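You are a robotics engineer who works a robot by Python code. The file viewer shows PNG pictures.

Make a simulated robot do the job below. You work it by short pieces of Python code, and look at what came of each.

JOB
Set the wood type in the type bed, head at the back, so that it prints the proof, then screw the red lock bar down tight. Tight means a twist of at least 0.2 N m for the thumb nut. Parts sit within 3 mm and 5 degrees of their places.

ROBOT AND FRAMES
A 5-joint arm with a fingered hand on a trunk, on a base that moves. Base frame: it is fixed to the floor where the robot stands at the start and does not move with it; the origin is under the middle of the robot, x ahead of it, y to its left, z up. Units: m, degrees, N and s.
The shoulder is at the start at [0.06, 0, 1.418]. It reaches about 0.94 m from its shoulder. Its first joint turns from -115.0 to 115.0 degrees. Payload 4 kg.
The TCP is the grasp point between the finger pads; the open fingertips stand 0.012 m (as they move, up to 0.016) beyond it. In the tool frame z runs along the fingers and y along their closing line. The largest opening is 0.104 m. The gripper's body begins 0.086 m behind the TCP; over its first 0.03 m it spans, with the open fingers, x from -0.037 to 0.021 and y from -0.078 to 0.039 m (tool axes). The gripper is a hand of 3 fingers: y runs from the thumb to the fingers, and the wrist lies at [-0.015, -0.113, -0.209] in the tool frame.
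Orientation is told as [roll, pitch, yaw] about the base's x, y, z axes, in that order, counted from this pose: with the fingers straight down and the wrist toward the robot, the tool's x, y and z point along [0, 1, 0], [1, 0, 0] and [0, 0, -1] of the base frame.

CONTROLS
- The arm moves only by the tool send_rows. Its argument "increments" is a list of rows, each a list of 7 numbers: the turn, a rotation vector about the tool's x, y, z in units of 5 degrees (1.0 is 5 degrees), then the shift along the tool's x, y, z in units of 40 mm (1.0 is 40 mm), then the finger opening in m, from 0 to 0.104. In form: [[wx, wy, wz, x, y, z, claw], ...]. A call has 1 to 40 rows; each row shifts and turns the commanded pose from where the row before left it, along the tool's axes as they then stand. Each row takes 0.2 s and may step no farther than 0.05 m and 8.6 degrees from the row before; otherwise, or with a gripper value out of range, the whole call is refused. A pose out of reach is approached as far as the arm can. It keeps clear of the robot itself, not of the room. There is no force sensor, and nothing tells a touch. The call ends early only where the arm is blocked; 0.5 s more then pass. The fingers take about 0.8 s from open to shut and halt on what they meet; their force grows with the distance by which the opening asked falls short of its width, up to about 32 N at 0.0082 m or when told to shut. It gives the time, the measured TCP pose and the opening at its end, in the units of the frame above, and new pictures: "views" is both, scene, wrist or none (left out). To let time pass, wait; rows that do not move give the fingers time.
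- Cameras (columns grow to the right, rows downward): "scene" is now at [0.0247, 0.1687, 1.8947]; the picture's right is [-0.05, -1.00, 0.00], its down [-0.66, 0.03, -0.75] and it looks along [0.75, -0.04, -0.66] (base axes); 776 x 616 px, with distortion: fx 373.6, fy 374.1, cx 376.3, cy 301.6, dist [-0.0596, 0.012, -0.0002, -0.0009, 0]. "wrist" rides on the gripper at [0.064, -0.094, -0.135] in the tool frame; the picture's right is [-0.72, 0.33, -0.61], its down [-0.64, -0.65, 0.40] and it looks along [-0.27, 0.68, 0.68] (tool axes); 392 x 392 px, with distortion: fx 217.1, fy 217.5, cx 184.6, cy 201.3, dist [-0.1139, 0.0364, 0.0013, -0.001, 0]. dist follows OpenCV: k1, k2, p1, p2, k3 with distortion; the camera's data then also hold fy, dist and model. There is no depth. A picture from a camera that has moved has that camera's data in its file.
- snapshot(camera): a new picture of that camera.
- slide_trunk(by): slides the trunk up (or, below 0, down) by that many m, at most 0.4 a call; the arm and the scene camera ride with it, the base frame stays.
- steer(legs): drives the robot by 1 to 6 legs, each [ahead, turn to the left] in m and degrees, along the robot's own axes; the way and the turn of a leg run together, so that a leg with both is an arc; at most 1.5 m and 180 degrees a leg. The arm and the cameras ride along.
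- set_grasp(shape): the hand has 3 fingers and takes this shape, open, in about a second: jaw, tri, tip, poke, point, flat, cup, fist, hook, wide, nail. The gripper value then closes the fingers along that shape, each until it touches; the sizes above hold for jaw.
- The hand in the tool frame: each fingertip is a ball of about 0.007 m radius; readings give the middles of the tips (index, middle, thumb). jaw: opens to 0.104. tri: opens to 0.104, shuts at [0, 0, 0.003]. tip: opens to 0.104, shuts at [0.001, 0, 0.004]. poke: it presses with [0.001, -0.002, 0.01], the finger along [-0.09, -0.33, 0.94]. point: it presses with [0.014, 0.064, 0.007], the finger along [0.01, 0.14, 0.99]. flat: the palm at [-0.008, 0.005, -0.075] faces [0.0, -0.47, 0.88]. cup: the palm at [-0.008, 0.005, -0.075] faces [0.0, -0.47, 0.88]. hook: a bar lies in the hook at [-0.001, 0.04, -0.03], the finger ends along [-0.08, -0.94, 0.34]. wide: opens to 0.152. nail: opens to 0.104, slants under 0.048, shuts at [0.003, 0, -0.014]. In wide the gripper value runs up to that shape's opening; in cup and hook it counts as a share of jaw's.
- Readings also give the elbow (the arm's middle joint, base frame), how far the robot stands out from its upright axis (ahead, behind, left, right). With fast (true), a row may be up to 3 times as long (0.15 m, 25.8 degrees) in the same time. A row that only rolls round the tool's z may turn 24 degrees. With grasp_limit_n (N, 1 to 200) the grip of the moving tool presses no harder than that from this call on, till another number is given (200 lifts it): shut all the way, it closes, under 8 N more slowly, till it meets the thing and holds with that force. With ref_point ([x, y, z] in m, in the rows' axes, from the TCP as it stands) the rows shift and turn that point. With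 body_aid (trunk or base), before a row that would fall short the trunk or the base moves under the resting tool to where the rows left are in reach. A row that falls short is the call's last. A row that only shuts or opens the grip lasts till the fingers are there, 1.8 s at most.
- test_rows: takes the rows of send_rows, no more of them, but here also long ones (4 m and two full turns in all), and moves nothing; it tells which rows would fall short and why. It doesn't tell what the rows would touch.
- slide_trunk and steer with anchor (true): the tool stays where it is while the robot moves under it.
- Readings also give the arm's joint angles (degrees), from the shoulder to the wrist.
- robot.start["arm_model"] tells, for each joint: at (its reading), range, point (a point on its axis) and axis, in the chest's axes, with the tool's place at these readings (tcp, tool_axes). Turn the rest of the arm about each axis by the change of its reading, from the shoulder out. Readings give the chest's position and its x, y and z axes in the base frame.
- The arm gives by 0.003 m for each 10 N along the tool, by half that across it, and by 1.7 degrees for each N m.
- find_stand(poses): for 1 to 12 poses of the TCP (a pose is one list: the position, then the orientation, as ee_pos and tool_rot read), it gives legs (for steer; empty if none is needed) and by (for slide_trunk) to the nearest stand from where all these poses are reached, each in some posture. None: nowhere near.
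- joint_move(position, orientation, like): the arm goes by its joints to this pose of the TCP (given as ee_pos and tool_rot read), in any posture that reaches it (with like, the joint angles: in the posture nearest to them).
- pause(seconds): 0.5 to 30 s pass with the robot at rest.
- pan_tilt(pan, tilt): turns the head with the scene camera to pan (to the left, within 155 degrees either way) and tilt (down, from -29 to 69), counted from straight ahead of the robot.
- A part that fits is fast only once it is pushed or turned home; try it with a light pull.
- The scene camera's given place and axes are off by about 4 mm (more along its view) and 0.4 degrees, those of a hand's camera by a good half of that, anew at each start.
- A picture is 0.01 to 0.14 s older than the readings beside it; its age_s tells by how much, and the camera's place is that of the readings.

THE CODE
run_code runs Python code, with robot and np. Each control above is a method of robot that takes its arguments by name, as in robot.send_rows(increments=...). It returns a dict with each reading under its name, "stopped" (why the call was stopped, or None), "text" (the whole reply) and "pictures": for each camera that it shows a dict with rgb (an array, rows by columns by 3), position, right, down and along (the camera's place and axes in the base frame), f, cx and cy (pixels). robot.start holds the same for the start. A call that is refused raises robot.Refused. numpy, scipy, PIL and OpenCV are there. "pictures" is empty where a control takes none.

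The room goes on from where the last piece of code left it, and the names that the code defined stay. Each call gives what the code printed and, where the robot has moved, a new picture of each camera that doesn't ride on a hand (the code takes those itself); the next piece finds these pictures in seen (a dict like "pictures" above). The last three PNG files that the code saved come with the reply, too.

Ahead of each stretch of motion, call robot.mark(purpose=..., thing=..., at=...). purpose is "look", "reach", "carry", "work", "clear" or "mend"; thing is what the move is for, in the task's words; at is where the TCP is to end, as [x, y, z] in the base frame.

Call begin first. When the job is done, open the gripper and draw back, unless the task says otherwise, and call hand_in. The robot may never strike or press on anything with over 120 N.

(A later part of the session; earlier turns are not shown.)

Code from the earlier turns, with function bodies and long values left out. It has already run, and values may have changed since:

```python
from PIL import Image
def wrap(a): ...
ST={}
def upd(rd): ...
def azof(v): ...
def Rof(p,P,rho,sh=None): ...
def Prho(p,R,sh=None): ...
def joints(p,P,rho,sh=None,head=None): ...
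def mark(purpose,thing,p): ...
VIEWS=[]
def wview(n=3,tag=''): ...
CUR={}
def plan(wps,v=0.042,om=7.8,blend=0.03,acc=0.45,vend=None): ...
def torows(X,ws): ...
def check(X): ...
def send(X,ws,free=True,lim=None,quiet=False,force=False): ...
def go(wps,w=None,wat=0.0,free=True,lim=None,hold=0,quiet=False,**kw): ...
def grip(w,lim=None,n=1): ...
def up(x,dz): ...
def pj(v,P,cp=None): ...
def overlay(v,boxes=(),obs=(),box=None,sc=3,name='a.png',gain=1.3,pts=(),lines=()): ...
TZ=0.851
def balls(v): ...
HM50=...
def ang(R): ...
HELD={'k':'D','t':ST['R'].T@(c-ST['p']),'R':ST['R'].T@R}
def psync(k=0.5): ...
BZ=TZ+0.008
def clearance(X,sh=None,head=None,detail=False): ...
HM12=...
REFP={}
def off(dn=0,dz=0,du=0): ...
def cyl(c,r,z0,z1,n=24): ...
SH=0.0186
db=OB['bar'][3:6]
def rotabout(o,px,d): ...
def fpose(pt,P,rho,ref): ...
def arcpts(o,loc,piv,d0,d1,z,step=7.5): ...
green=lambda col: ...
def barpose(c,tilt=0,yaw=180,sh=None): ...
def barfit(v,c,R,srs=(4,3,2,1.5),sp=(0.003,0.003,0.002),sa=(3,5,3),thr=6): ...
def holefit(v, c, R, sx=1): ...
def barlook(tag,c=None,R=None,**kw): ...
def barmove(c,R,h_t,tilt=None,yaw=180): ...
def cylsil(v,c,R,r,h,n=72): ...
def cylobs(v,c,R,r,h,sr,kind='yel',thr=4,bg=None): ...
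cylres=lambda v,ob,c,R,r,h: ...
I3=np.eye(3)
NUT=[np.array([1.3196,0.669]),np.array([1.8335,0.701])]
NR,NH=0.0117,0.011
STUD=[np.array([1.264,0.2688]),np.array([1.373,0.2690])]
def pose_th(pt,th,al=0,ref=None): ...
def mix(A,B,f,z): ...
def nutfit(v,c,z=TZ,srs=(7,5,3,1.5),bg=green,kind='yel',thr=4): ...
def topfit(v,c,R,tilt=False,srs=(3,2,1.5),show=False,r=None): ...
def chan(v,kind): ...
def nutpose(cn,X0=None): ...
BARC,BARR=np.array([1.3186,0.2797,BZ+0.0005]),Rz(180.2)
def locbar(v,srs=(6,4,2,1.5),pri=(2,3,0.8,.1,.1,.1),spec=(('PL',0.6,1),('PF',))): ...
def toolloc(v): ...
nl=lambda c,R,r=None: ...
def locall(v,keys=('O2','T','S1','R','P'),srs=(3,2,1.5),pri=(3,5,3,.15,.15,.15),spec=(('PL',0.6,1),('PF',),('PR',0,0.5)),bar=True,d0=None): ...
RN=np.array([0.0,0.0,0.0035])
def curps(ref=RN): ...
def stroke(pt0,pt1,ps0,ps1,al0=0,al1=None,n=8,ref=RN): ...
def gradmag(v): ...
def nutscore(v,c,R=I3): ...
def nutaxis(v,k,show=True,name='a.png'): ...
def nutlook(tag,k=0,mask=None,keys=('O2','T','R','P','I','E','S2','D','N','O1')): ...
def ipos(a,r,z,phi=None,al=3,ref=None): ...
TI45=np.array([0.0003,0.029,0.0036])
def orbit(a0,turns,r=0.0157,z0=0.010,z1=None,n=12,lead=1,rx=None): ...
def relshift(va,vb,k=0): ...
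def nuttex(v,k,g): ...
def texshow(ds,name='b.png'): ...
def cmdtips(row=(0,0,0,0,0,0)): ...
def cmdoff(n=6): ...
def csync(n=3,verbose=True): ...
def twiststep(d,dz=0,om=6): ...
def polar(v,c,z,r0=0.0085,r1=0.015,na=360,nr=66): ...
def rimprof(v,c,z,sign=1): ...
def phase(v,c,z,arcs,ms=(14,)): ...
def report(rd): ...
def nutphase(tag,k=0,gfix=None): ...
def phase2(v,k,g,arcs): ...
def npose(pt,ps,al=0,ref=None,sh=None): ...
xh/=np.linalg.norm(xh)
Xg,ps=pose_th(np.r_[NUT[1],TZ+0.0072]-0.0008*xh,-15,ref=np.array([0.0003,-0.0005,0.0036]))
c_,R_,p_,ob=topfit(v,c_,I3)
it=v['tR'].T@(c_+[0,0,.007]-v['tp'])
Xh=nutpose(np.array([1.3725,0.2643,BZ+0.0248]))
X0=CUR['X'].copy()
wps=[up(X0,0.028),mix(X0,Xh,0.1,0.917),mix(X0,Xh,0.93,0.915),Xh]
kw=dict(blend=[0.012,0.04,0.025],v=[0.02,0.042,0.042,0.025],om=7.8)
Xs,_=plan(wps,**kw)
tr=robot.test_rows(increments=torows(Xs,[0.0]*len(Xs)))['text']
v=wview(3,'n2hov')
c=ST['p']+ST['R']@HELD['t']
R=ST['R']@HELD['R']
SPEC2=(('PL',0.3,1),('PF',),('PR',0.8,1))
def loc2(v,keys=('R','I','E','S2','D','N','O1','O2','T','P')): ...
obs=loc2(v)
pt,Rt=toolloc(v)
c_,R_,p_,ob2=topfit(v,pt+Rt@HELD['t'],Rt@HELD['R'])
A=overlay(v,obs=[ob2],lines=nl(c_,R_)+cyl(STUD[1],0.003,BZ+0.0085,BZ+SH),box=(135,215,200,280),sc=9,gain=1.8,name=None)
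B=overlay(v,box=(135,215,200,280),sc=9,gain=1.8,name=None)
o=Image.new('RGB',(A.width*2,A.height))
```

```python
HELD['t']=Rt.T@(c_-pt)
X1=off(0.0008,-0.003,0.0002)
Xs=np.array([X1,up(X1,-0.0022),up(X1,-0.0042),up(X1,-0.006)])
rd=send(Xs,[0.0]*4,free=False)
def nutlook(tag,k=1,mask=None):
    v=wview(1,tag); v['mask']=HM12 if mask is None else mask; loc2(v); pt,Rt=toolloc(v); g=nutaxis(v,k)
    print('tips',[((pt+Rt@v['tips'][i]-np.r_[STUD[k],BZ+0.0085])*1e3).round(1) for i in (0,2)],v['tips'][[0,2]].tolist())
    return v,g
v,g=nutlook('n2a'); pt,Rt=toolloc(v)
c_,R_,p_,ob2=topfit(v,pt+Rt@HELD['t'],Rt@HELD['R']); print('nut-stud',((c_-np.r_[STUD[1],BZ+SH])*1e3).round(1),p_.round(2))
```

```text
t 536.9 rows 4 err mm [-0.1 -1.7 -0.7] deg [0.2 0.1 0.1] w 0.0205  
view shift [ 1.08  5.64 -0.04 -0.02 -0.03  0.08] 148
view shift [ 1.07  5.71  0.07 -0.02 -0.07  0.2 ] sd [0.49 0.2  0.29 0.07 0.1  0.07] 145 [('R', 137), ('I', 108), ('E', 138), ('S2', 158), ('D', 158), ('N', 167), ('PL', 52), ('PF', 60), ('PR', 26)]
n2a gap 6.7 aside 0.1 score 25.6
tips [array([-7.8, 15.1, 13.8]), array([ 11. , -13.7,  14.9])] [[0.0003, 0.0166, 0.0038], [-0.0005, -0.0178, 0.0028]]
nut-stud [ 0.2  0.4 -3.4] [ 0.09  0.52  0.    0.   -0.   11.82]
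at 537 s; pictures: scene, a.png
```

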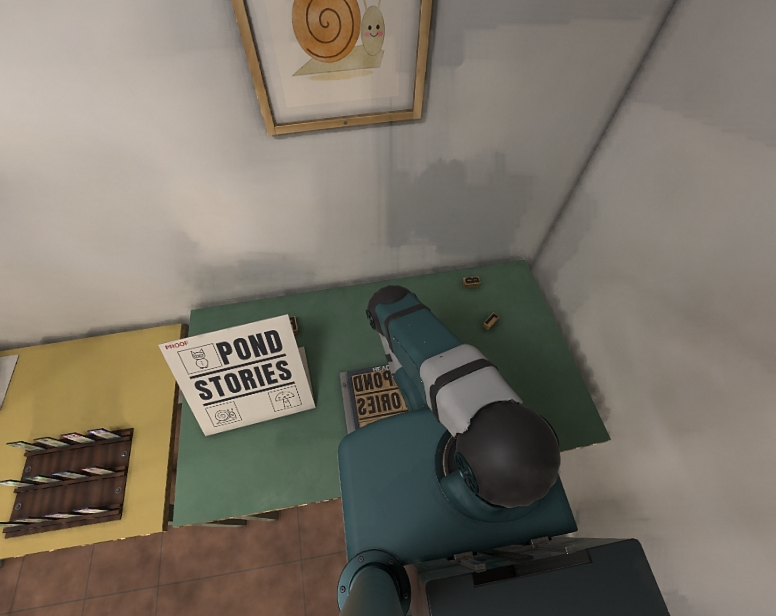

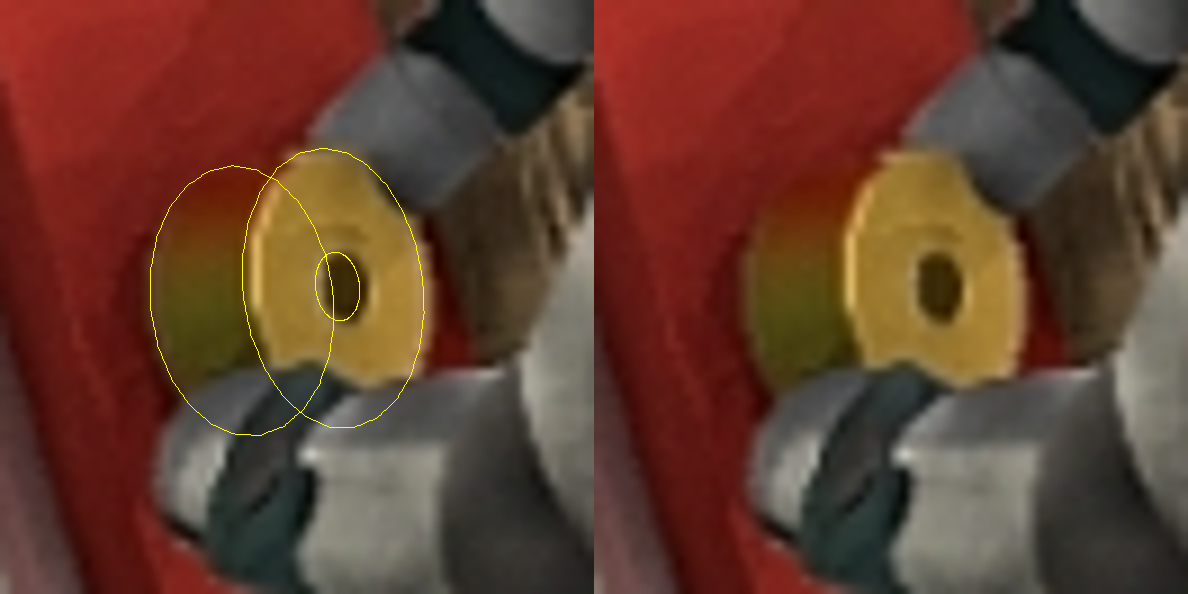

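```python
csync(2)
pt,ps,al=curps(); print(pt,ps,al)
wp=stroke(pt,pt+[0.0003,-0.0004,-0.0015],ps,ps-20,al,n=4)+stroke(pt+[0.0003,-0.0004,-0.0015],pt+[0.0005,-0.0006,-0.0027],ps-20,-42,al,n=8)
print(joints(wp[-1][:3],*wp[-1][3:]))
Xs,_=plan(wp,om=6.5,blend=0.0005); tr=robot.test_rows(increments=torows(Xs,[0.0]*len(Xs)))['text']; print(tr[:200]); assert tr.startswith('every row')
mark('work','thumb nut',wp[-1])
rd=go(wp,om=6.5,blend=0.0005,free=False); report(rd)
v,g=nutlook('n2b'); overlay(v,sc=2.5,name='c.png')
```

```text
n 24 res 1.0 mm cmd-meas [1.6 0.1 0.6] [-0.17 -0.11  0.2 ] cmd-mine [ 1.6 -1.5 -0.1] [-0.01 -0.01  0.34]
[1.3751 0.2645 0.8842] 20.831434379573864 0.10784566457558284
(array([   3.7487,  116.4826,  133.297 , -111.3494,   32.044 ]), np.float64(0.3440008453924791))
every row is in reach
fingertips at the last pose, as now bent (base frame): [[1.294, -0.564, 0.881], [1.287, -0.598, 0.932], [1.263, -0.58, 0.881]]
t 540.0 rows 14 err mm [0.3 0.1 0.2] deg [ 0.2 -0.2  0.3] w 0.0187  
   tips [[1.8, 16.8, 4.2], [0.2, -18.4, 3.1]] dJ [-0.   0.1 -0.1 -0.1 -0.1]
view shift [ 0.21  4.16 -0.76 -0.02  0.   -0.02] 81
view shift [-0.11  4.52  0.3  -0.26 -0.02  0.05] sd [0.45 0.21 0.43 0.1  0.1  0.07] 86 [('R', 199), ('I', 102), ('E', 137), ('S2', 155), ('D', 179), ('N', 176), ('O1', 173), ('O2', 184), ('T', 100), ('P', 97), ('PF', 28)]
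n2b gap 5.6 aside -0.2 score 24.0
tips [array([ 9.6, 14.4, 12.1]), array([ -6.6, -16.9,  12.6])] [[0.0018, 0.0168, 0.0042], [0.0002, -0.0184, 0.0031]]
at 540 s; pictures: scene, a.png, c.png
```

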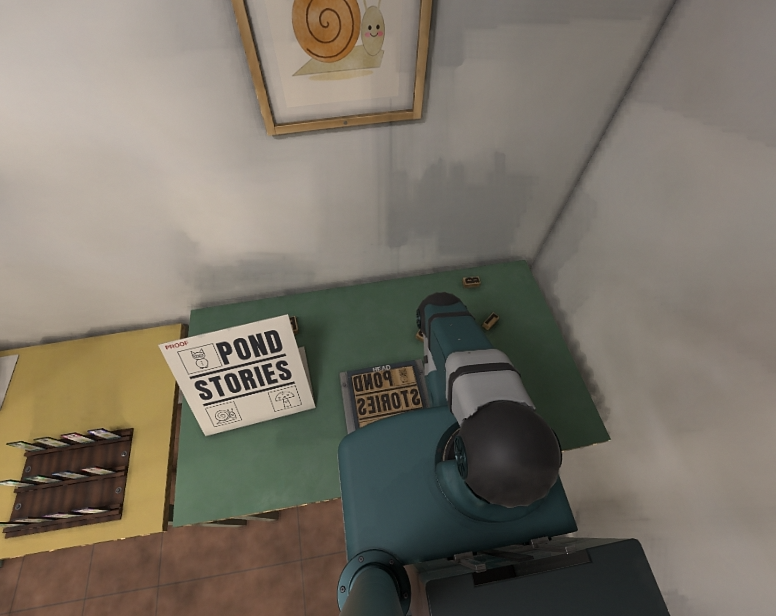

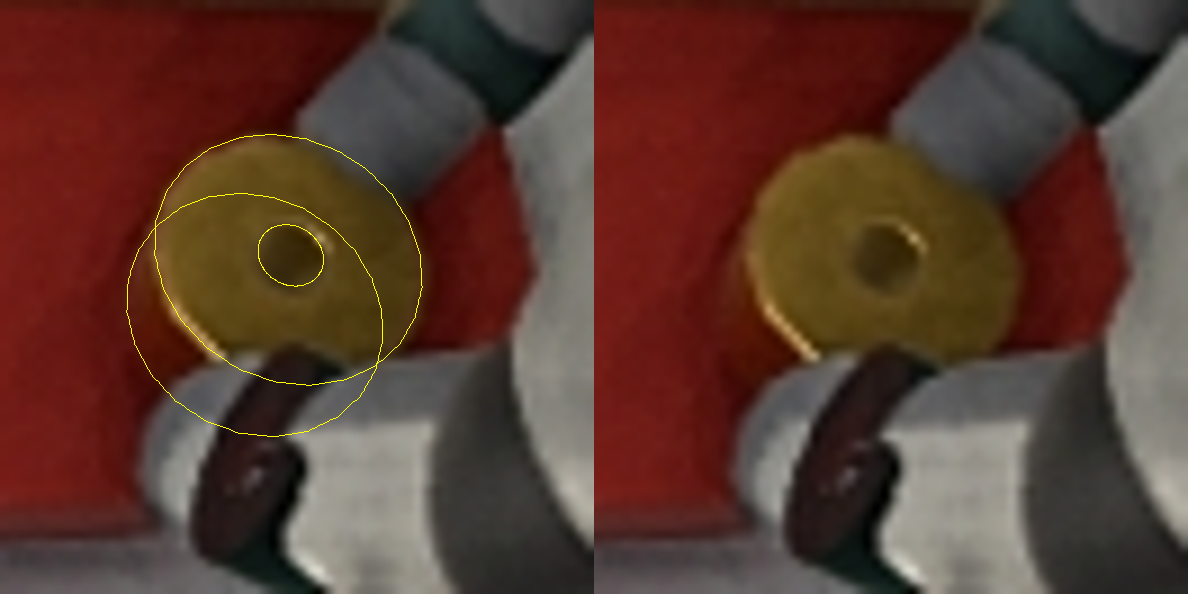

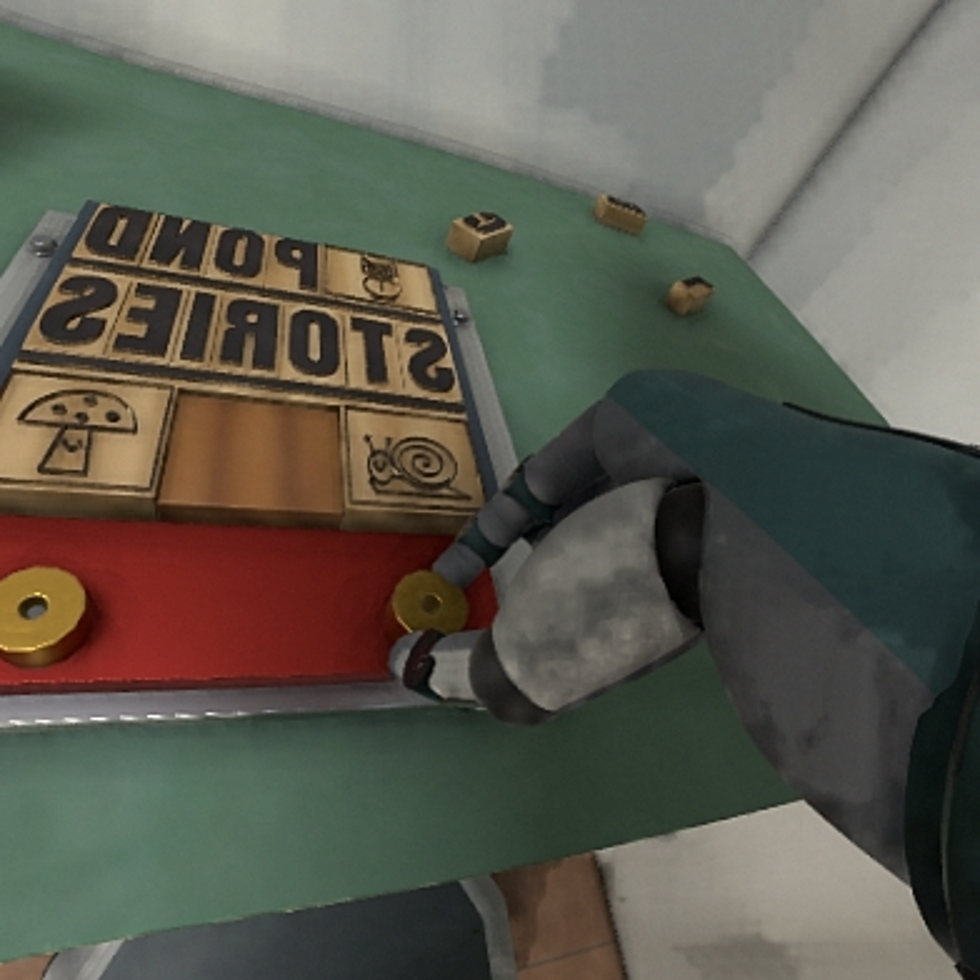

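```python
csync(2)
AXS=np.array([1.3734,0.2644]); ZB=0.8693
pt,ps,al=curps(); az0=azof(np.r_[AXS,0]-ST['sh']); PHI=az0-10; ph0=az0+ps; print(az0,ps)
wp=[ipos(ph0+(PHI-ph0)*f,0.0235-0.004*max(0,f-0.6)/0.4,0.012-0.002*f,ph0+(PHI-ph0)*f,3*f,ref=TI45-[0,0.0055*(1-min(1,3*f)),0]) for f in np.linspace(0,1,7)[1:]]
Xs,idx=plan(wp,om=7.8,blend=0.0005); Xs=np.r_[[CUR['X']]*2,Xs]; ws=[0.034]*4+[0.045]*(len(Xs)-4)
Xo,AN=orbit(PHI,2.5,lead=0,r=0.0162,rx=0.0154,z0=0.010,z1=0.0095,n=12)
Xa=np.r_[Xs,Xo]; wa=ws+[0.045]*len(Xo); print(len(Xa),check(Xa)[0].min(0).round(0),check(Xa)[0].max(0).round(0))
Xo,AN=orbit(PHI,2,lead=0,r=0.0162,rx=0.0154,z0=0.010,z1=0.0095,n=12); Xa=np.r_[Xs,Xo]; wa=ws+[0.045]*len(Xo)
tr=robot.test_rows(increments=torows(Xa,wa))['text']; print(tr[:200]); assert tr.startswith('every row')
mark('work','thumb nut',Xa[-1])
rd=send(Xa,wa,free=False,lim=10); report(rd)
def orbinfo(v,k=1):
    pt,Rt=toolloc(v); I=pt+Rt@v['tips'][0]-np.r_[STUD[k],BZ+0.0085]; print('r %.1f dir %.0f cmd %.0f z %.1f'%(np.hypot(*I[:2])*1e3,wrap(azof(I)-PHI),wrap(AN-PHI),I[2]*1e3))
v,g=nutlook('n2c',mask=HM50); orbinfo(v)
```

```text
n 24 res 1.0 mm cmd-meas [ 0.  -0.4 -0.4] [-0.24  0.24 -0.31] cmd-mine [ 0.3 -0.2 -0.1] [-0.02  0.   -0.03]
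12.246853845487031 -41.92948704374908
40 [ -13.  109.  133. -111.   -6.] [   4.  117.  138. -101.   32.]
every row is in reach
fingertips at the last pose, as now bent (base frame): [[1.279, -0.566, 0.879], [1.278, -0.586, 0.938], [1.261, -0.595, 0.882]]
t 547.7 rows 34 err mm [ 1.1 -0.3 -0.6] deg [ 0.1  0.2 -0.1] w 0.0473  
   tips [[-1.7, 30.6, 3.7], [0.4, -30.9, 2.9]] dJ [ 0.1  0.1 -0.1 -0.1  0.2]
view shift [-0.29  4.37 -0.18  0.02  0.02  0.1 ] 132
view shift [-0.23  4.41  0.58 -0.09 -0.1   0.22] sd [0.43 0.17 0.39 0.08 0.09 0.06] 131 [('R', 199), ('I', 108), ('E', 138), ('S2', 158), ('D', 185), ('N', 177), ('O1', 173), ('O2', 184), ('T', 113), ('P', 98), ('PL', 53), ('PF', 40)]
n2c gap 4.2 aside 0.3 score 26.6
tips [array([ 2.3, 17.4,  9. ]), array([  2.9, -44. ,  13. ])] [[-0.0017, 0.0306, 0.0037], [0.0004, -0.0309, 0.0029]]
r 17.6 dir -10 cmd 0 z 9.0
at 548 s; pictures: scene, a.png
```

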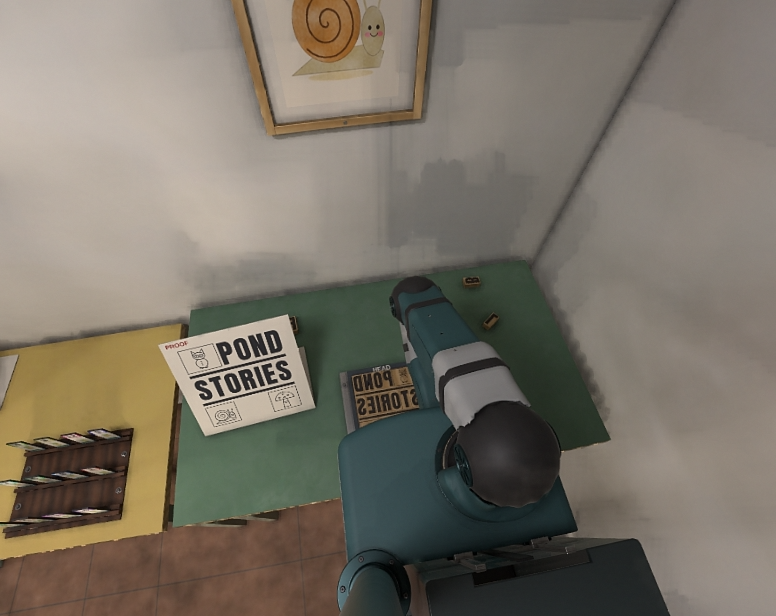

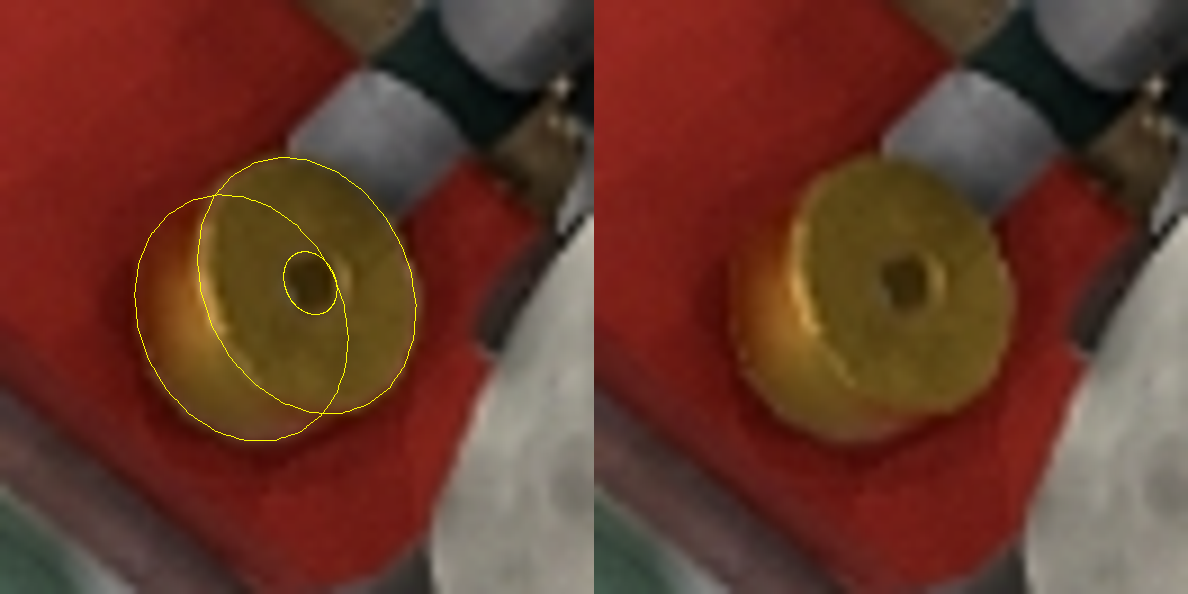

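```python
csync(2)
Xo,AN=orbit(PHI,4,lead=0,r=0.0161,rx=0.0152,z0=0.0095,z1=0.009,n=10)
tr=robot.test_rows(increments=torows(Xo,[0.045]*len(Xo)))['text']; print(tr[:100]); assert tr.startswith('every row')
rd=send(Xo,[0.045]*len(Xo),free=False,lim=10); report(rd)
v,g=nutlook('n2d',mask=HM50); orbinfo(v)
```

```text
n 24 res 1.1 mm cmd-meas [-1.7  0.4  0.2] [-0.08 -0.23  0.06] cmd-mine [-0.6  0.2 -0.4] [ 0.01  0.01 -0.06]
every row is in reach
fingertips at the last pose, as now bent (base frame): [[1.288, -0.555, 0.878]
t 556.1 rows 40 err mm [-0.4 -3.3  0.7] deg [-0.1  0.2 -0.7] w 0.0497  
   tips [[-1.1, 34.7, 3.7], [0.4, -30.9, 2.9]] dJ [ 0.7  0.4 -0.  -0.4  0.1]
view shift [ 1.33  5.08 -0.34  0.02  0.01  0.08] 132
view shift [ 1.42  5.02  0.54 -0.08 -0.11  0.2 ] sd [0.43 0.17 0.4  0.08 0.09 0.06] 135 [('R', 199), ('I', 108), ('E', 139), ('S2', 157), ('D', 183), ('N', 176), ('O1', 172), ('O2', 186), ('T', 120), ('P', 96), ('PL', 53), ('PF', 42)]
n2d gap 2.3 aside 0.3 score 27.1
tips [array([ 1.8, 19. ,  9.4]), array([  3.1, -46.5,  13.9])] [[-0.0011, 0.0347, 0.0037], [0.0004, -0.0309, 0.0029]]
r 19.1 dir -8 cmd 0 z 9.4
at 556 s; pictures: scene, a.png
```

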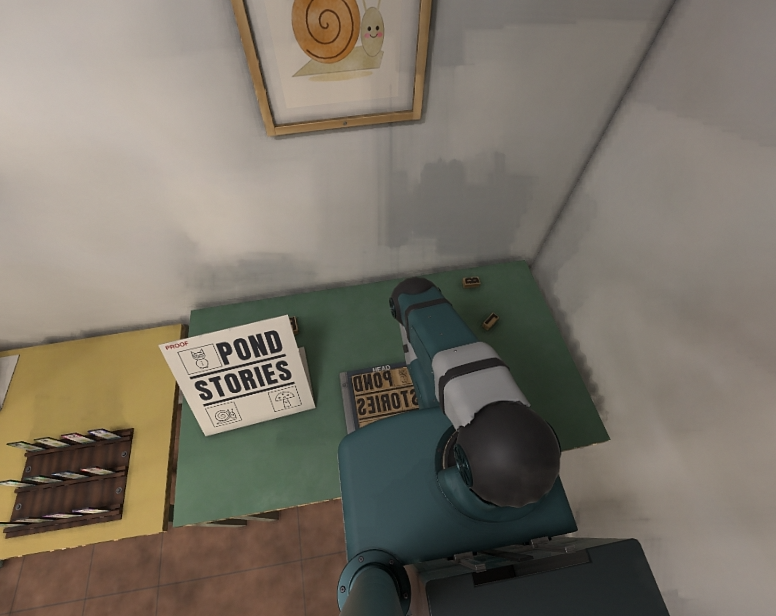

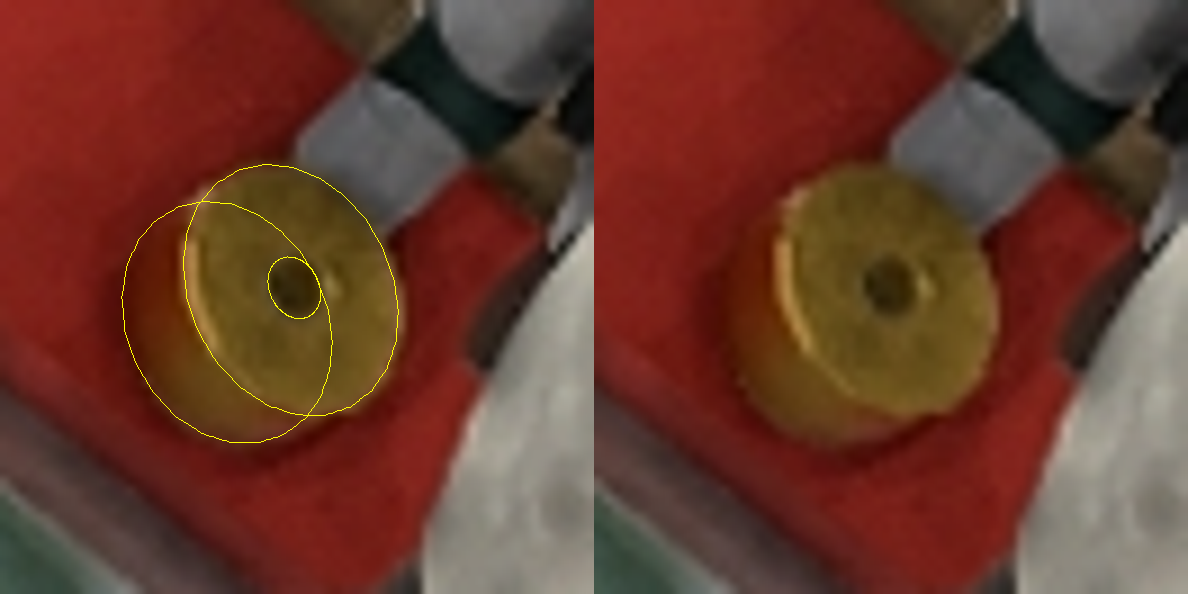

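```python
csync(2)
Xo,AN=orbit(PHI,2,lead=0,r=0.0164,rx=0.0155,z0=0.009,z1=0.009,n=12)
tr=robot.test_rows(increments=torows(Xo,[0.045]*len(Xo)))['text']; print(tr[:100]); assert tr.startswith('every row')
rd=send(Xo,[0.045]*len(Xo),free=False,lim=10); report(rd)
v,g=nutlook('n2e',mask=HM50); orbinfo(v); print(phase2(v,1,g,[(50,320)]))
```

```text
n 24 res 1.2 mm cmd-meas [ 0.3  2.9 -0.4] [ 0.11 -0.2   0.02] cmd-mine [-0.1 -0.3  0.2] [ 0.   -0.02 -0.67]
every row is in reach
fingertips at the last pose, as now bent (base frame): [[1.29, -0.552, 0.878],
t 561.4 rows 24 err mm [0.  0.  0.7] deg [0.3 0.1 0. ] w 0.0469  
   tips [[0.4, 31.9, 3.5], [0.4, -30.9, 2.9]] dJ [ 0.  -0.   0.2 -0.2  0.1]
view shift [-0.4   4.53 -0.27  0.01  0.02  0.05] 140
view shift [-0.26  4.65  0.8  -0.19 -0.08  0.12] sd [0.43 0.17 0.4  0.08 0.09 0.06] 139 [('R', 199), ('I', 108), ('E', 137), ('S2', 158), ('D', 186), ('N', 178), ('O1', 174), ('O2', 187), ('T', 112), ('P', 99), ('PL', 53), ('PF', 40)]
n2e gap 1.4 aside 0.3 score 27.7
tips [array([-0.7, 19. , 10. ]), array([  1.8, -43.6,  13.8])] [[0.0004, 0.0319, 0.0035], [0.0004, -0.0309, 0.0029]]
r 19.0 dir -0 cmd 0 z 10.0
(0.115, 23.7)
at 561 s; pictures: scene, a.png
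```

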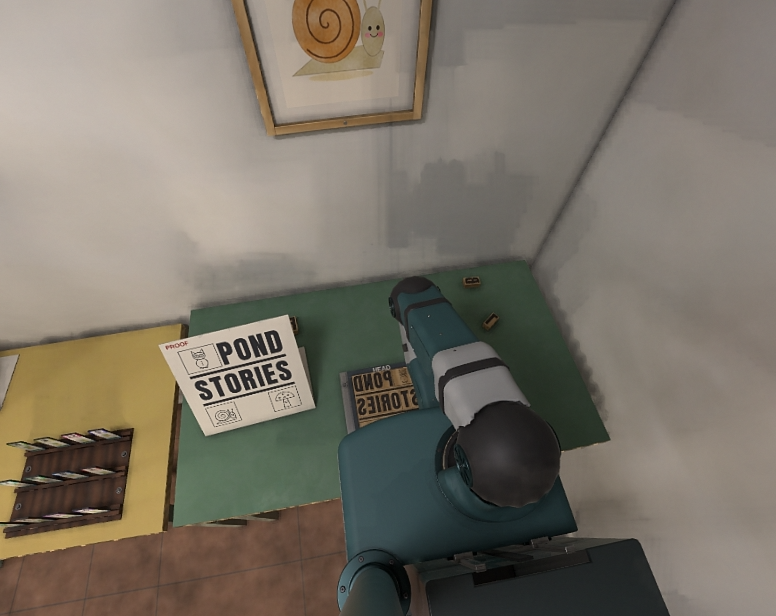

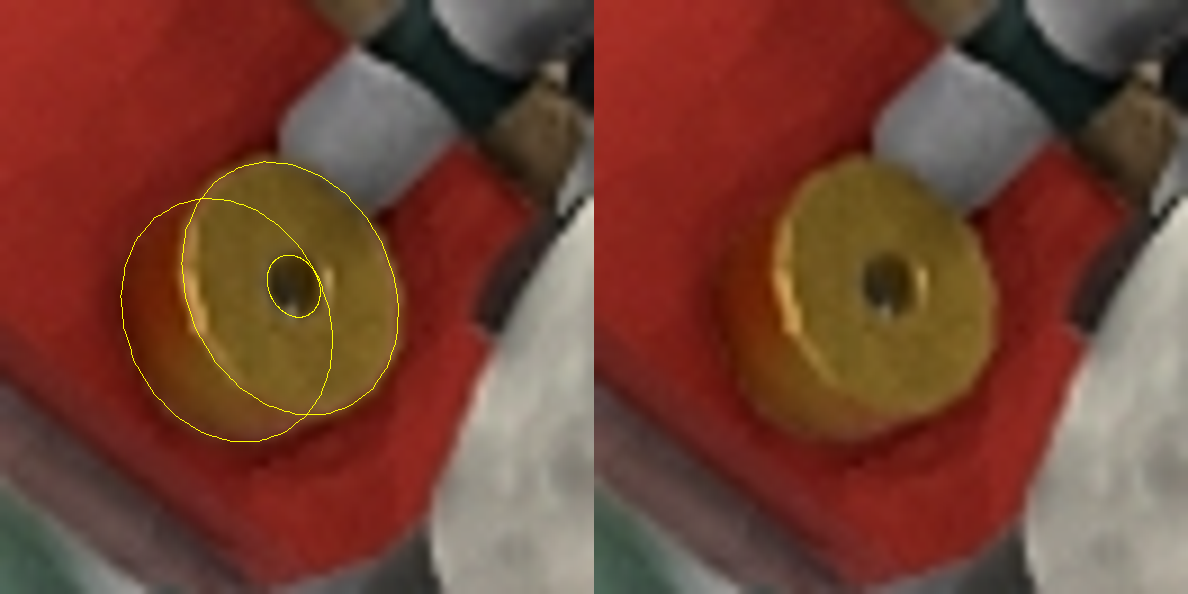

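```python
csync(2)
Xo,AN=orbit(PHI,1,lead=0,r=0.0164,rx=0.0155,z0=0.009,z1=0.009,n=12)
rd=send(Xo,[0.045]*len(Xo),free=False,lim=10); report(rd)
v,g=nutlook('n2f',mask=HM50); orbinfo(v); print(phase2(v,1,g,[(50,320)]))
```

```text
n 24 res 0.7 mm cmd-meas [ 0.4  0.4 -0.8] [-0.3 -0.1  0.1] cmd-mine [ 0.4  0.4 -0.1] [-0.01 -0.01  0.12]
t 563.5 rows 12 err mm [  4.3 -33.5   0.6] deg [-0.1  0.3 -2.3] w 0.0498 stopped in row 8: the arm was blocked; the commanded pose is now the measured one ['stopped in row 8: the arm was blocked; the commanded pose is now the measured one']
Traceback (most recent call last):
  File "code272", line 3, in <module>
    rd=send(Xo,[0.045]*len(Xo),free=False,lim=10); report(rd)
  File "code13", line 56, in send
    if rd['stopped'] or ex: raise RuntimeError(rd['text'])
                            ^^^^^^^^^^^^^^^^^^^^^^^^^^^^^^
RuntimeError: time_s: 563.5
ee_pos: [1.2553, -0.6102, 0.884]
tool_rot: [1.8, 3.1, 53.2]
width: 0.0498
shape: tip
fingertips: [[0.0032, 0.0261, 0.0045], [-0.0081, -0.0045, -0.0477], [0.0003, -0.0363, 0.0026]]
joint angles: [-2.9, 115.5, 0.0, 137.3, 0.0, -106.8, 3.5]
elbow: [1.397, -0.4339, 1.2388]
joints allow a turn about the tool's z of: [0.0, 0.0]
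trunk travel left (down, up): [-0.932, 0.058]
robot x, y, heading: [1.2002, -0.7223, 53.0]
stands out: [0.417, 0.286, 0.326, 0.326]
chest position: [1.1964, -0.7202, 1.4192]
chest axes: [[0.6002, 0.7999, 0.0002], [-0.7999, 0.6002, -0.0029], [-0.0024, 0.0016, 1.0]]
head pan, tilt: [-8.0, 58.0]
stopped in row 8: the arm was blocked; the commanded pose is now the measured one
at 564 s; pictures: scene
```

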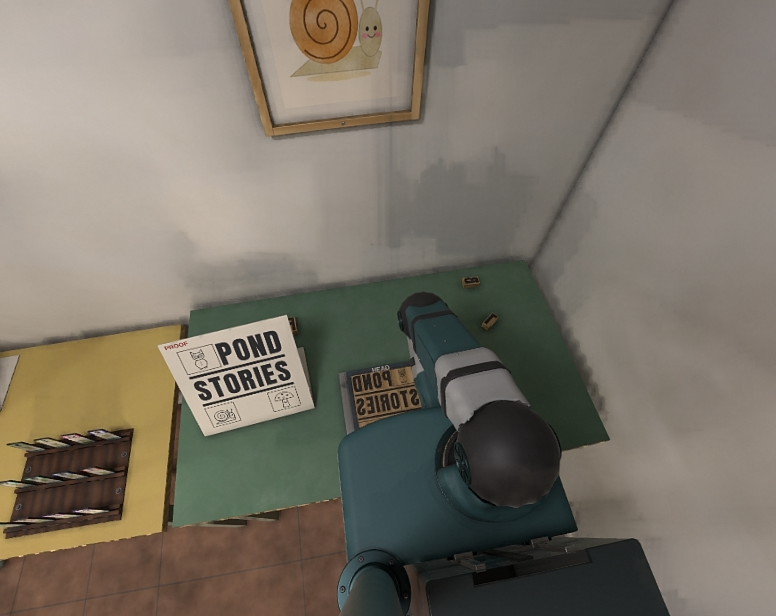

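```python
psync(1.0); csync(2)
v,g=nutlook('n2f',mask=HM50); orbinfo(v); overlay(v,sc=2.5,name='c.png')
```

```text
n 24 res 3.7 mm cmd-meas [1.5 3.  0. ] [0.25 0.19 0.93] cmd-mine [1.5 3.  0. ] [0.25 0.19 0.93]
view shift [-0.85 -0.4   1.28  0.08 -0.09  0.39] 155
view shift [ 0.67  0.17  1.95 -0.13 -0.05  0.97] sd [0.47 0.18 0.38 0.07 0.09 0.06] 157 [('R', 199), ('I', 108), ('E', 139), ('S2', 160), ('D', 186), ('N', 177), ('O1', 173), ('O2', 179), ('T', 124), ('P', 100), ('PL', 54), ('PF', 51)]
n2f gap 1.3 aside -0.5 score 21.4
tips [array([  2. , -23.7,  10.4]), array([  4. , -85.9,  15.7])] [[0.0032, 0.0261, 0.0045], [0.0003, -0.0363, 0.0026]]
r 23.8 dir -177 cmd 0 z 10.4
at 564 s; pictures: scene, a.png, c.png
```

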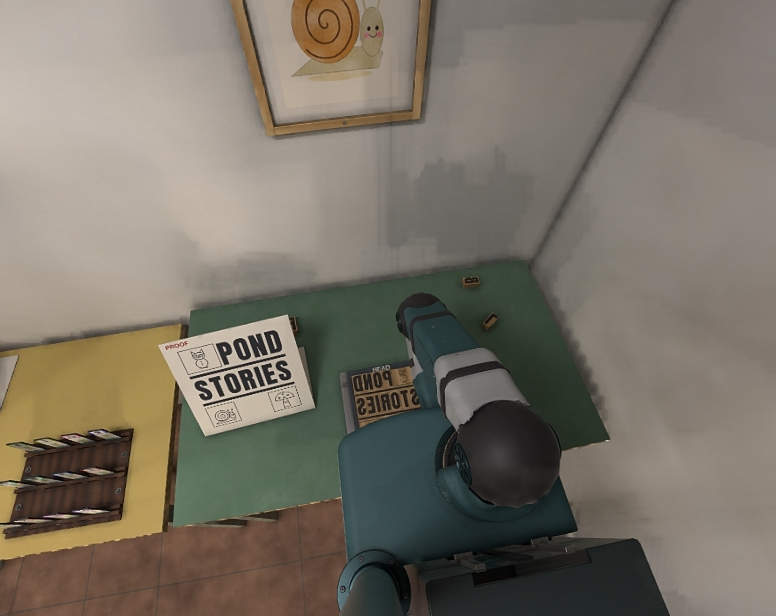

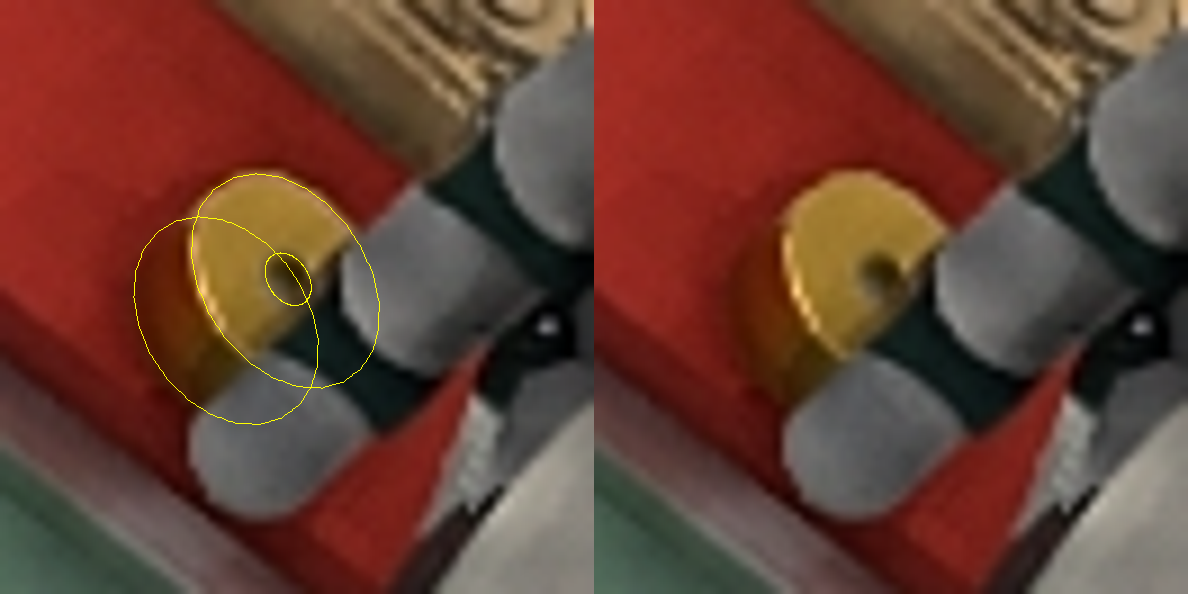

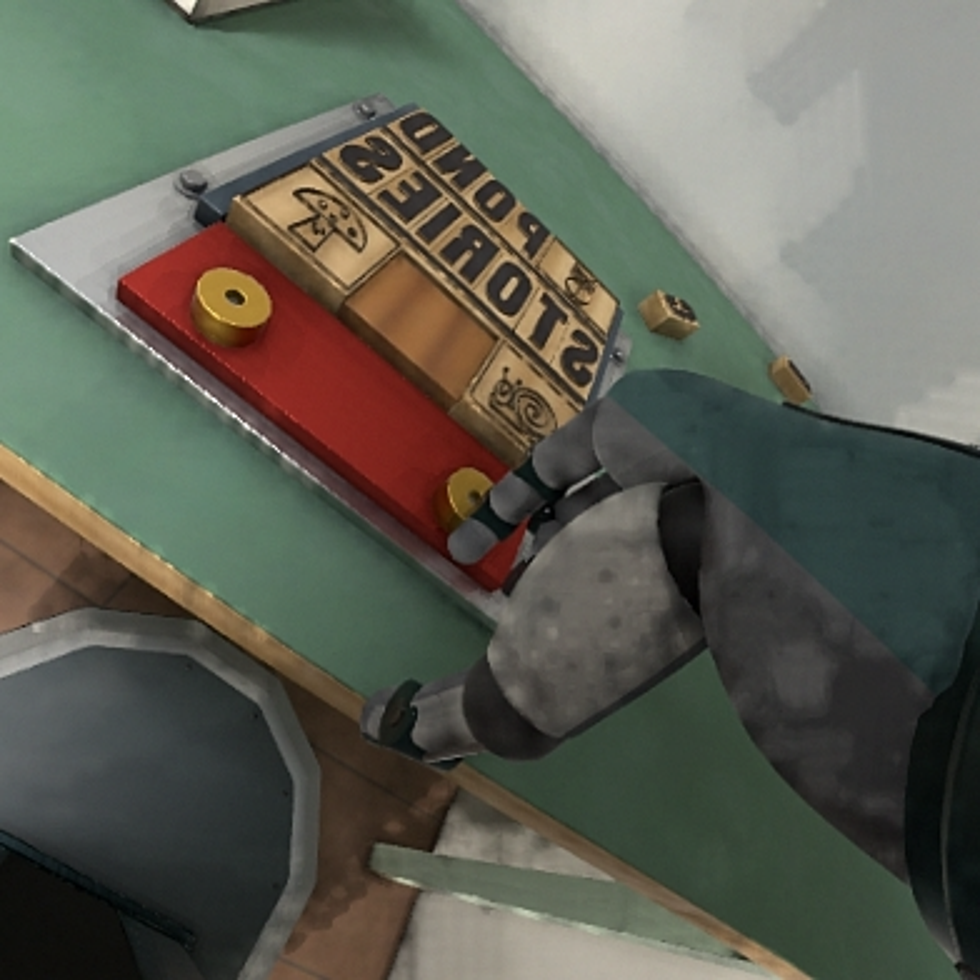

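```python
CUR['p']=CUR['p']+[0.0015,0.003,0]; CUR['X']=np.r_[CUR['p'],Prho(CUR['p'],CUR['R'])]
AX1=np.array([1.3730,0.2642])
Xp,th=npose(np.r_[AX1,ZB+0.0255],16,-2,RN); print(th)
X1=up(CUR['X'],0.016); X1[1]-=0.001
wps=[X1,Xp]; Xs,_=plan(wps,blend=0.005,v=[0.012,0.025])
tr=robot.test_rows(increments=torows(Xs,[0.045]*len(Xs)))['text']; print(tr[:300])
for x in Xs:
    R_=Rof(x[:3],x[3],x[4]); print([((x[:3]+R_@t-[*AX1,ZB])*1e3).round(0) for t in (TI45,np.array([0,-0.031,0.003]))])
```

```text
-13.436980570092695
would fall short: row 5 (row 5: the arm can't take that pose from this posture; short by 0.006 m and 4.0 degrees; no clear posture reaches the last pose from here; with body_aid the robot looks for a place from which the rows are in reach)
fingertips at the last pose, as now bent (base frame): [[1.2
[array([  8., -14.,  14.]), array([  6., -74.,  18.])]
[array([  7., -14.,  25.]), array([  6., -74.,  29.])]
[array([ 4., -8., 26.]), array([  8., -68.,  28.])]
[array([-1.,  0., 26.]), array([ 10., -59.,  27.])]
[array([-5.,  9., 26.]), array([ 12., -48.,  26.])]
[array([-10.,  18.,  26.]), array([ 13., -38.,  26.])]
[array([-13.,  24.,  26.]), array([ 14., -30.,  25.])]
[array([-14.,  26.,  26.]), array([ 14., -28.,  25.])]
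at 564 s; pictures: scene
```

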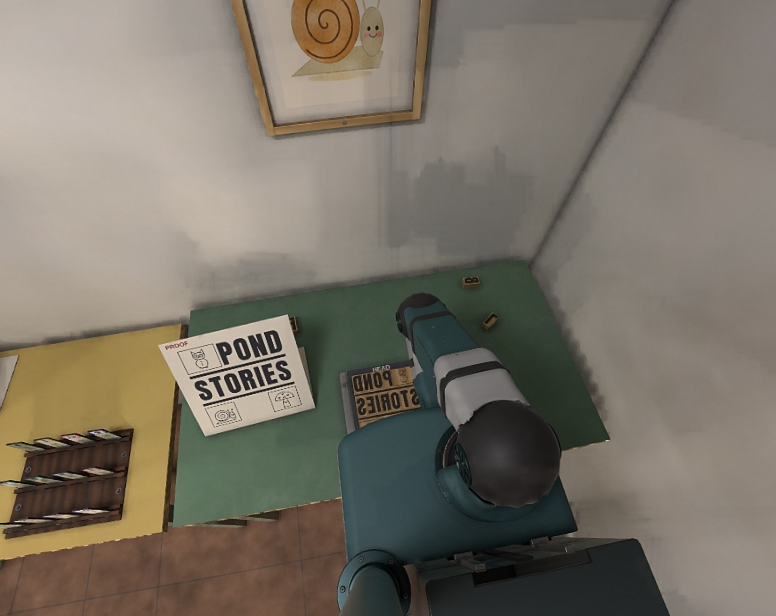

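```python
d_=ST['R'].T@np.array([0,-0.0005,0.008])/0.04; rows=[[0,0,0,*map(float,d_),0.045]]*2
print(robot.test_rows(increments=rows)['text'][:120])
mark('reach','thumb nut',np.r_[AX1,ZB+0.012])
rd=robot.send_rows(increments=rows); upd(rd); psync(1.0); print(rd['stopped'],ST['sh'],ST['tips'][[0,2]]); csync(2)
Xp,th=npose(np.r_[AX1,ZB+0.0255],16,-2,RN); Xq=up(Xp,-0.0165)
wps=[Xp,Xq]; kw=dict(blend=0.005,v=[0.025,0.01]); Xs,_=plan(wps,**kw)
tr=robot.test_rows(increments=torows(Xs,[0.04]*len(Xs)))['text']; print(tr[:300])
for x in Xs:
    R_=Rof(x[:3],x[3],x[4]); print([((x[:3]+R_@t-[*AX1,ZB])*1e3).round(0) for t in (np.array([0,0.0275,0.0037]),np.array([0,-0.028,0.003]))])
```

```text
every row is in reach
fingertips at the last pose, as now bent (base frame): [[1.274, -0.585, 0.895], [1.263, -0.617, 0.
None [1.3978 0.1543 1.4184] [[-0.0001  0.0275  0.0037]
 [-0.0007 -0.0305  0.0029]]
n 24 res 1.0 mm cmd-meas [-0.3  1.2  0.7] [ 0.01 -0.1   0.05] cmd-mine [-0.3  1.2  0.7] [ 0.01 -0.1   0.05]
every row is in reach
fingertips at the last pose, as now bent (base frame): [[1.28, -0.542, 0.879], [1.273, -0.576, 0.93], [1.274, -0.6, 0.878]]
[array([  5., -15.,  26.]), array([  5., -71.,  29.])]
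[array([  2., -10.,  26.]), array([  7., -65.,  28.])]
[array([-2., -1., 26.]), array([  9., -55.,  27.])]
[array([-7.,  9., 26.]), array([ 11., -44.,  26.])]
[array([-11.,  18.,  26.]), array([ 12., -32.,  25.])]
[array([-13.,  24.,  25.]), array([ 13., -25.,  24.])]
[array([-13.,  24.,  15.]), array([ 13., -25.,  14.])]
[array([-13.,  24.,  10.]), array([ 13., -25.,   9.])]
at 565 s; pictures: scene
```

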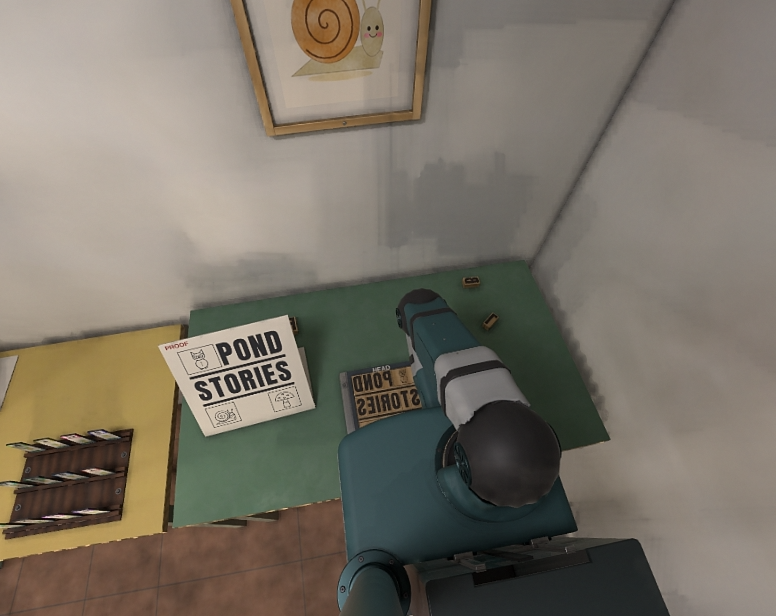

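```python
v=wview(1,'n2g'); v['mask']=HM50; loc2(v); print(ST['rd']['robot x, y, heading'],ST['rd']['chest position'])
assert np.linalg.norm(v['d'][:2]-[0.0003,0.0048])<0.0035
rd=go(wps,free=False,w=0.04,**kw); report(rd)
v,g=nutlook('n2h',mask=HM50); print(phase2(v,1,g,[(65,375)]))
```

```text
view shift [ 0.12  5.22  0.43 -0.01  0.02  0.04] 169
view shift [ 0.33  5.48  1.12 -0.16  0.01  0.11] sd [0.49 0.2  0.36 0.07 0.1  0.06] 168 [('R', 199), ('I', 108), ('E', 139), ('S2', 169), ('D', 183), ('N', 178), ('O1', 173), ('O2', 184), ('T', 118), ('P', 97), ('PL', 55), ('PF', 54)]
[1.2004, -0.7221, 52.9] [1.1982, -0.7219, 1.4184]
t 567.3 rows 8 err mm [-0.2 -1.8  0.2] deg [ 0.2  0.1 -0.1] w 0.037  
   tips [[0.3, 27.2, 4.9], [-0.7, -27.9, 2.8]] dJ [ 0.   0.5 -0.3 -0.4  0.1]
view shift [ 1.02  4.33 -0.16  0.01 -0.03  0.09] 118
view shift [ 0.71  4.5  -0.23  0.04 -0.13  0.22] sd [0.52 0.2  0.35 0.07 0.1  0.08] 116 [('R', 160), ('I', 108), ('E', 134), ('S2', 154), ('D', 163), ('N', 160), ('O1', 114), ('PL', 51), ('PF', 53), ('PR', 14)]
n2h gap 1.1 aside -0.2 score 31.9
tips [array([-12.8,  22. ,   8.5]), array([ 14.2, -26.1,   8.7])] [[0.0003, 0.0272, 0.0049], [-0.0007, -0.0279, 0.0028]]
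(0.057, 8.2)
at 567 s; pictures: scene, a.png
```

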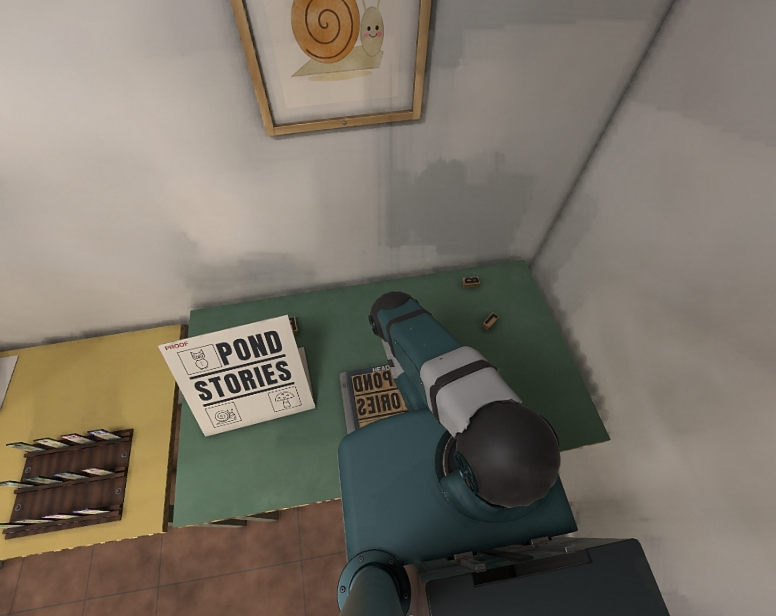

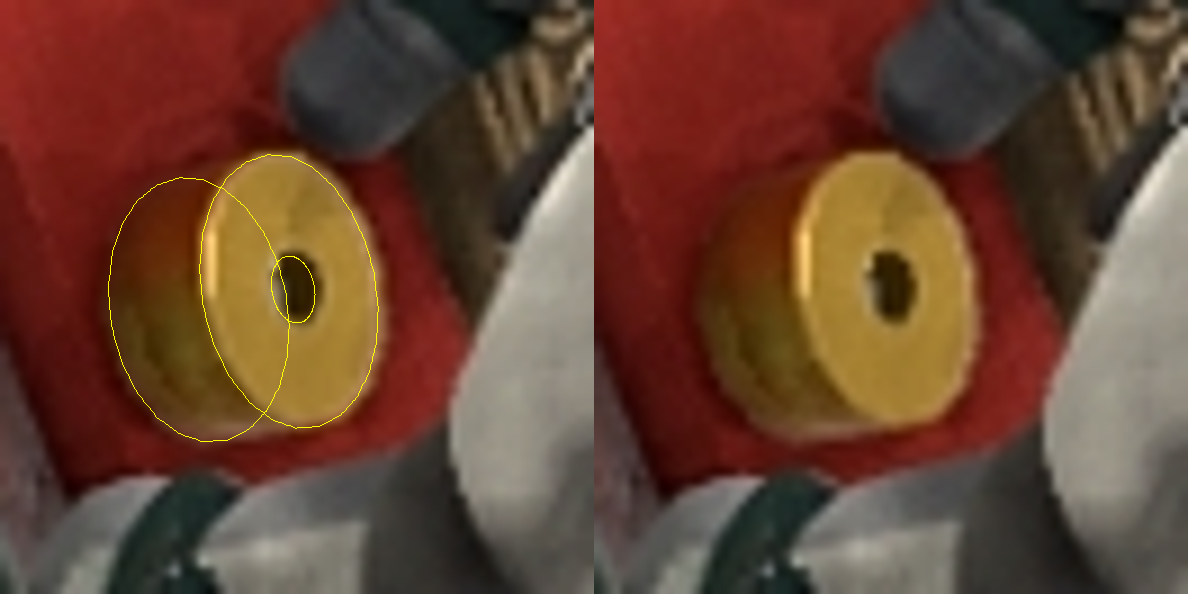

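```python
vg=VIEWS[-2]; gg=nutaxis(vg,1,show=False); print('before',phase2(vg,1,gg,[(20,200)]),phase2(v,1,g,[(65,200)]),phase2(v,1,g,[(200,375)]))
csync(2)
mark('work','thumb nut',CUR['X'])
rd=grip(0.0,lim=200); report(rd)
for i in range(2):
    pt,ps,al=curps(); wp=stroke(pt,pt+[0,0.0003,-0.0004],ps,ps-20,al,n=4); Xs,_=plan(wp,om=6,blend=0.0005)
    tr=robot.test_rows(increments=torows(Xs,[0.0]*len(Xs)))['text']; assert tr.startswith('every row'),tr
    rd=go(wp,om=6,blend=0.0005,free=False); report(rd)
vv=wview(1,'n2i'); overlay(vv,box=(140,205,210,275),sc=8,gain=1.8)
```

```text
n2g gap 0.9 aside -0.5 score 24.2
before (0.098, 6.8) (0.083, 4.1) (0.094, 11.3)
n 24 res 1.2 mm cmd-meas [ 0.8  1.6 -0. ] [-0.18 -0.1   0.1 ] cmd-mine [ 0.6 -0.2  0.2] [-0.02  0.03  0.01]
grip t 568.6 w 0.0192 tips [0.0003, 0.0184, 0.0044] [-0.0005, -0.0138, 0.0029] dp [-0.  -2.2 -2.3]
   tips [[0.3, 18.4, 4.4], [-0.5, -13.8, 2.9]] dJ [-0.2  0.5 -0.4 -0.2  0.2]
t 570.3 rows 6 err mm [-0.6 -1.  -1.2] deg [-0.1 -0.2  0.5] w 0.0159  
   tips [[0.4, 17.2, 4.2], [-2.8, -13.7, 2.4]] dJ [-0.5  0.2 -0.2 -0.1 -0.1]
t 572.2 rows 7 err mm [-1.9 -0.1 -0.3] deg [-0.  -0.1  1.2] w 0.0159  
   tips [[1.6, 14.7, 4.4], [6.8, -13.8, 2.3]] dJ [-1.   0.1 -0.2 -0.  -0.1]
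at 572 s; pictures: scene, a.png
```

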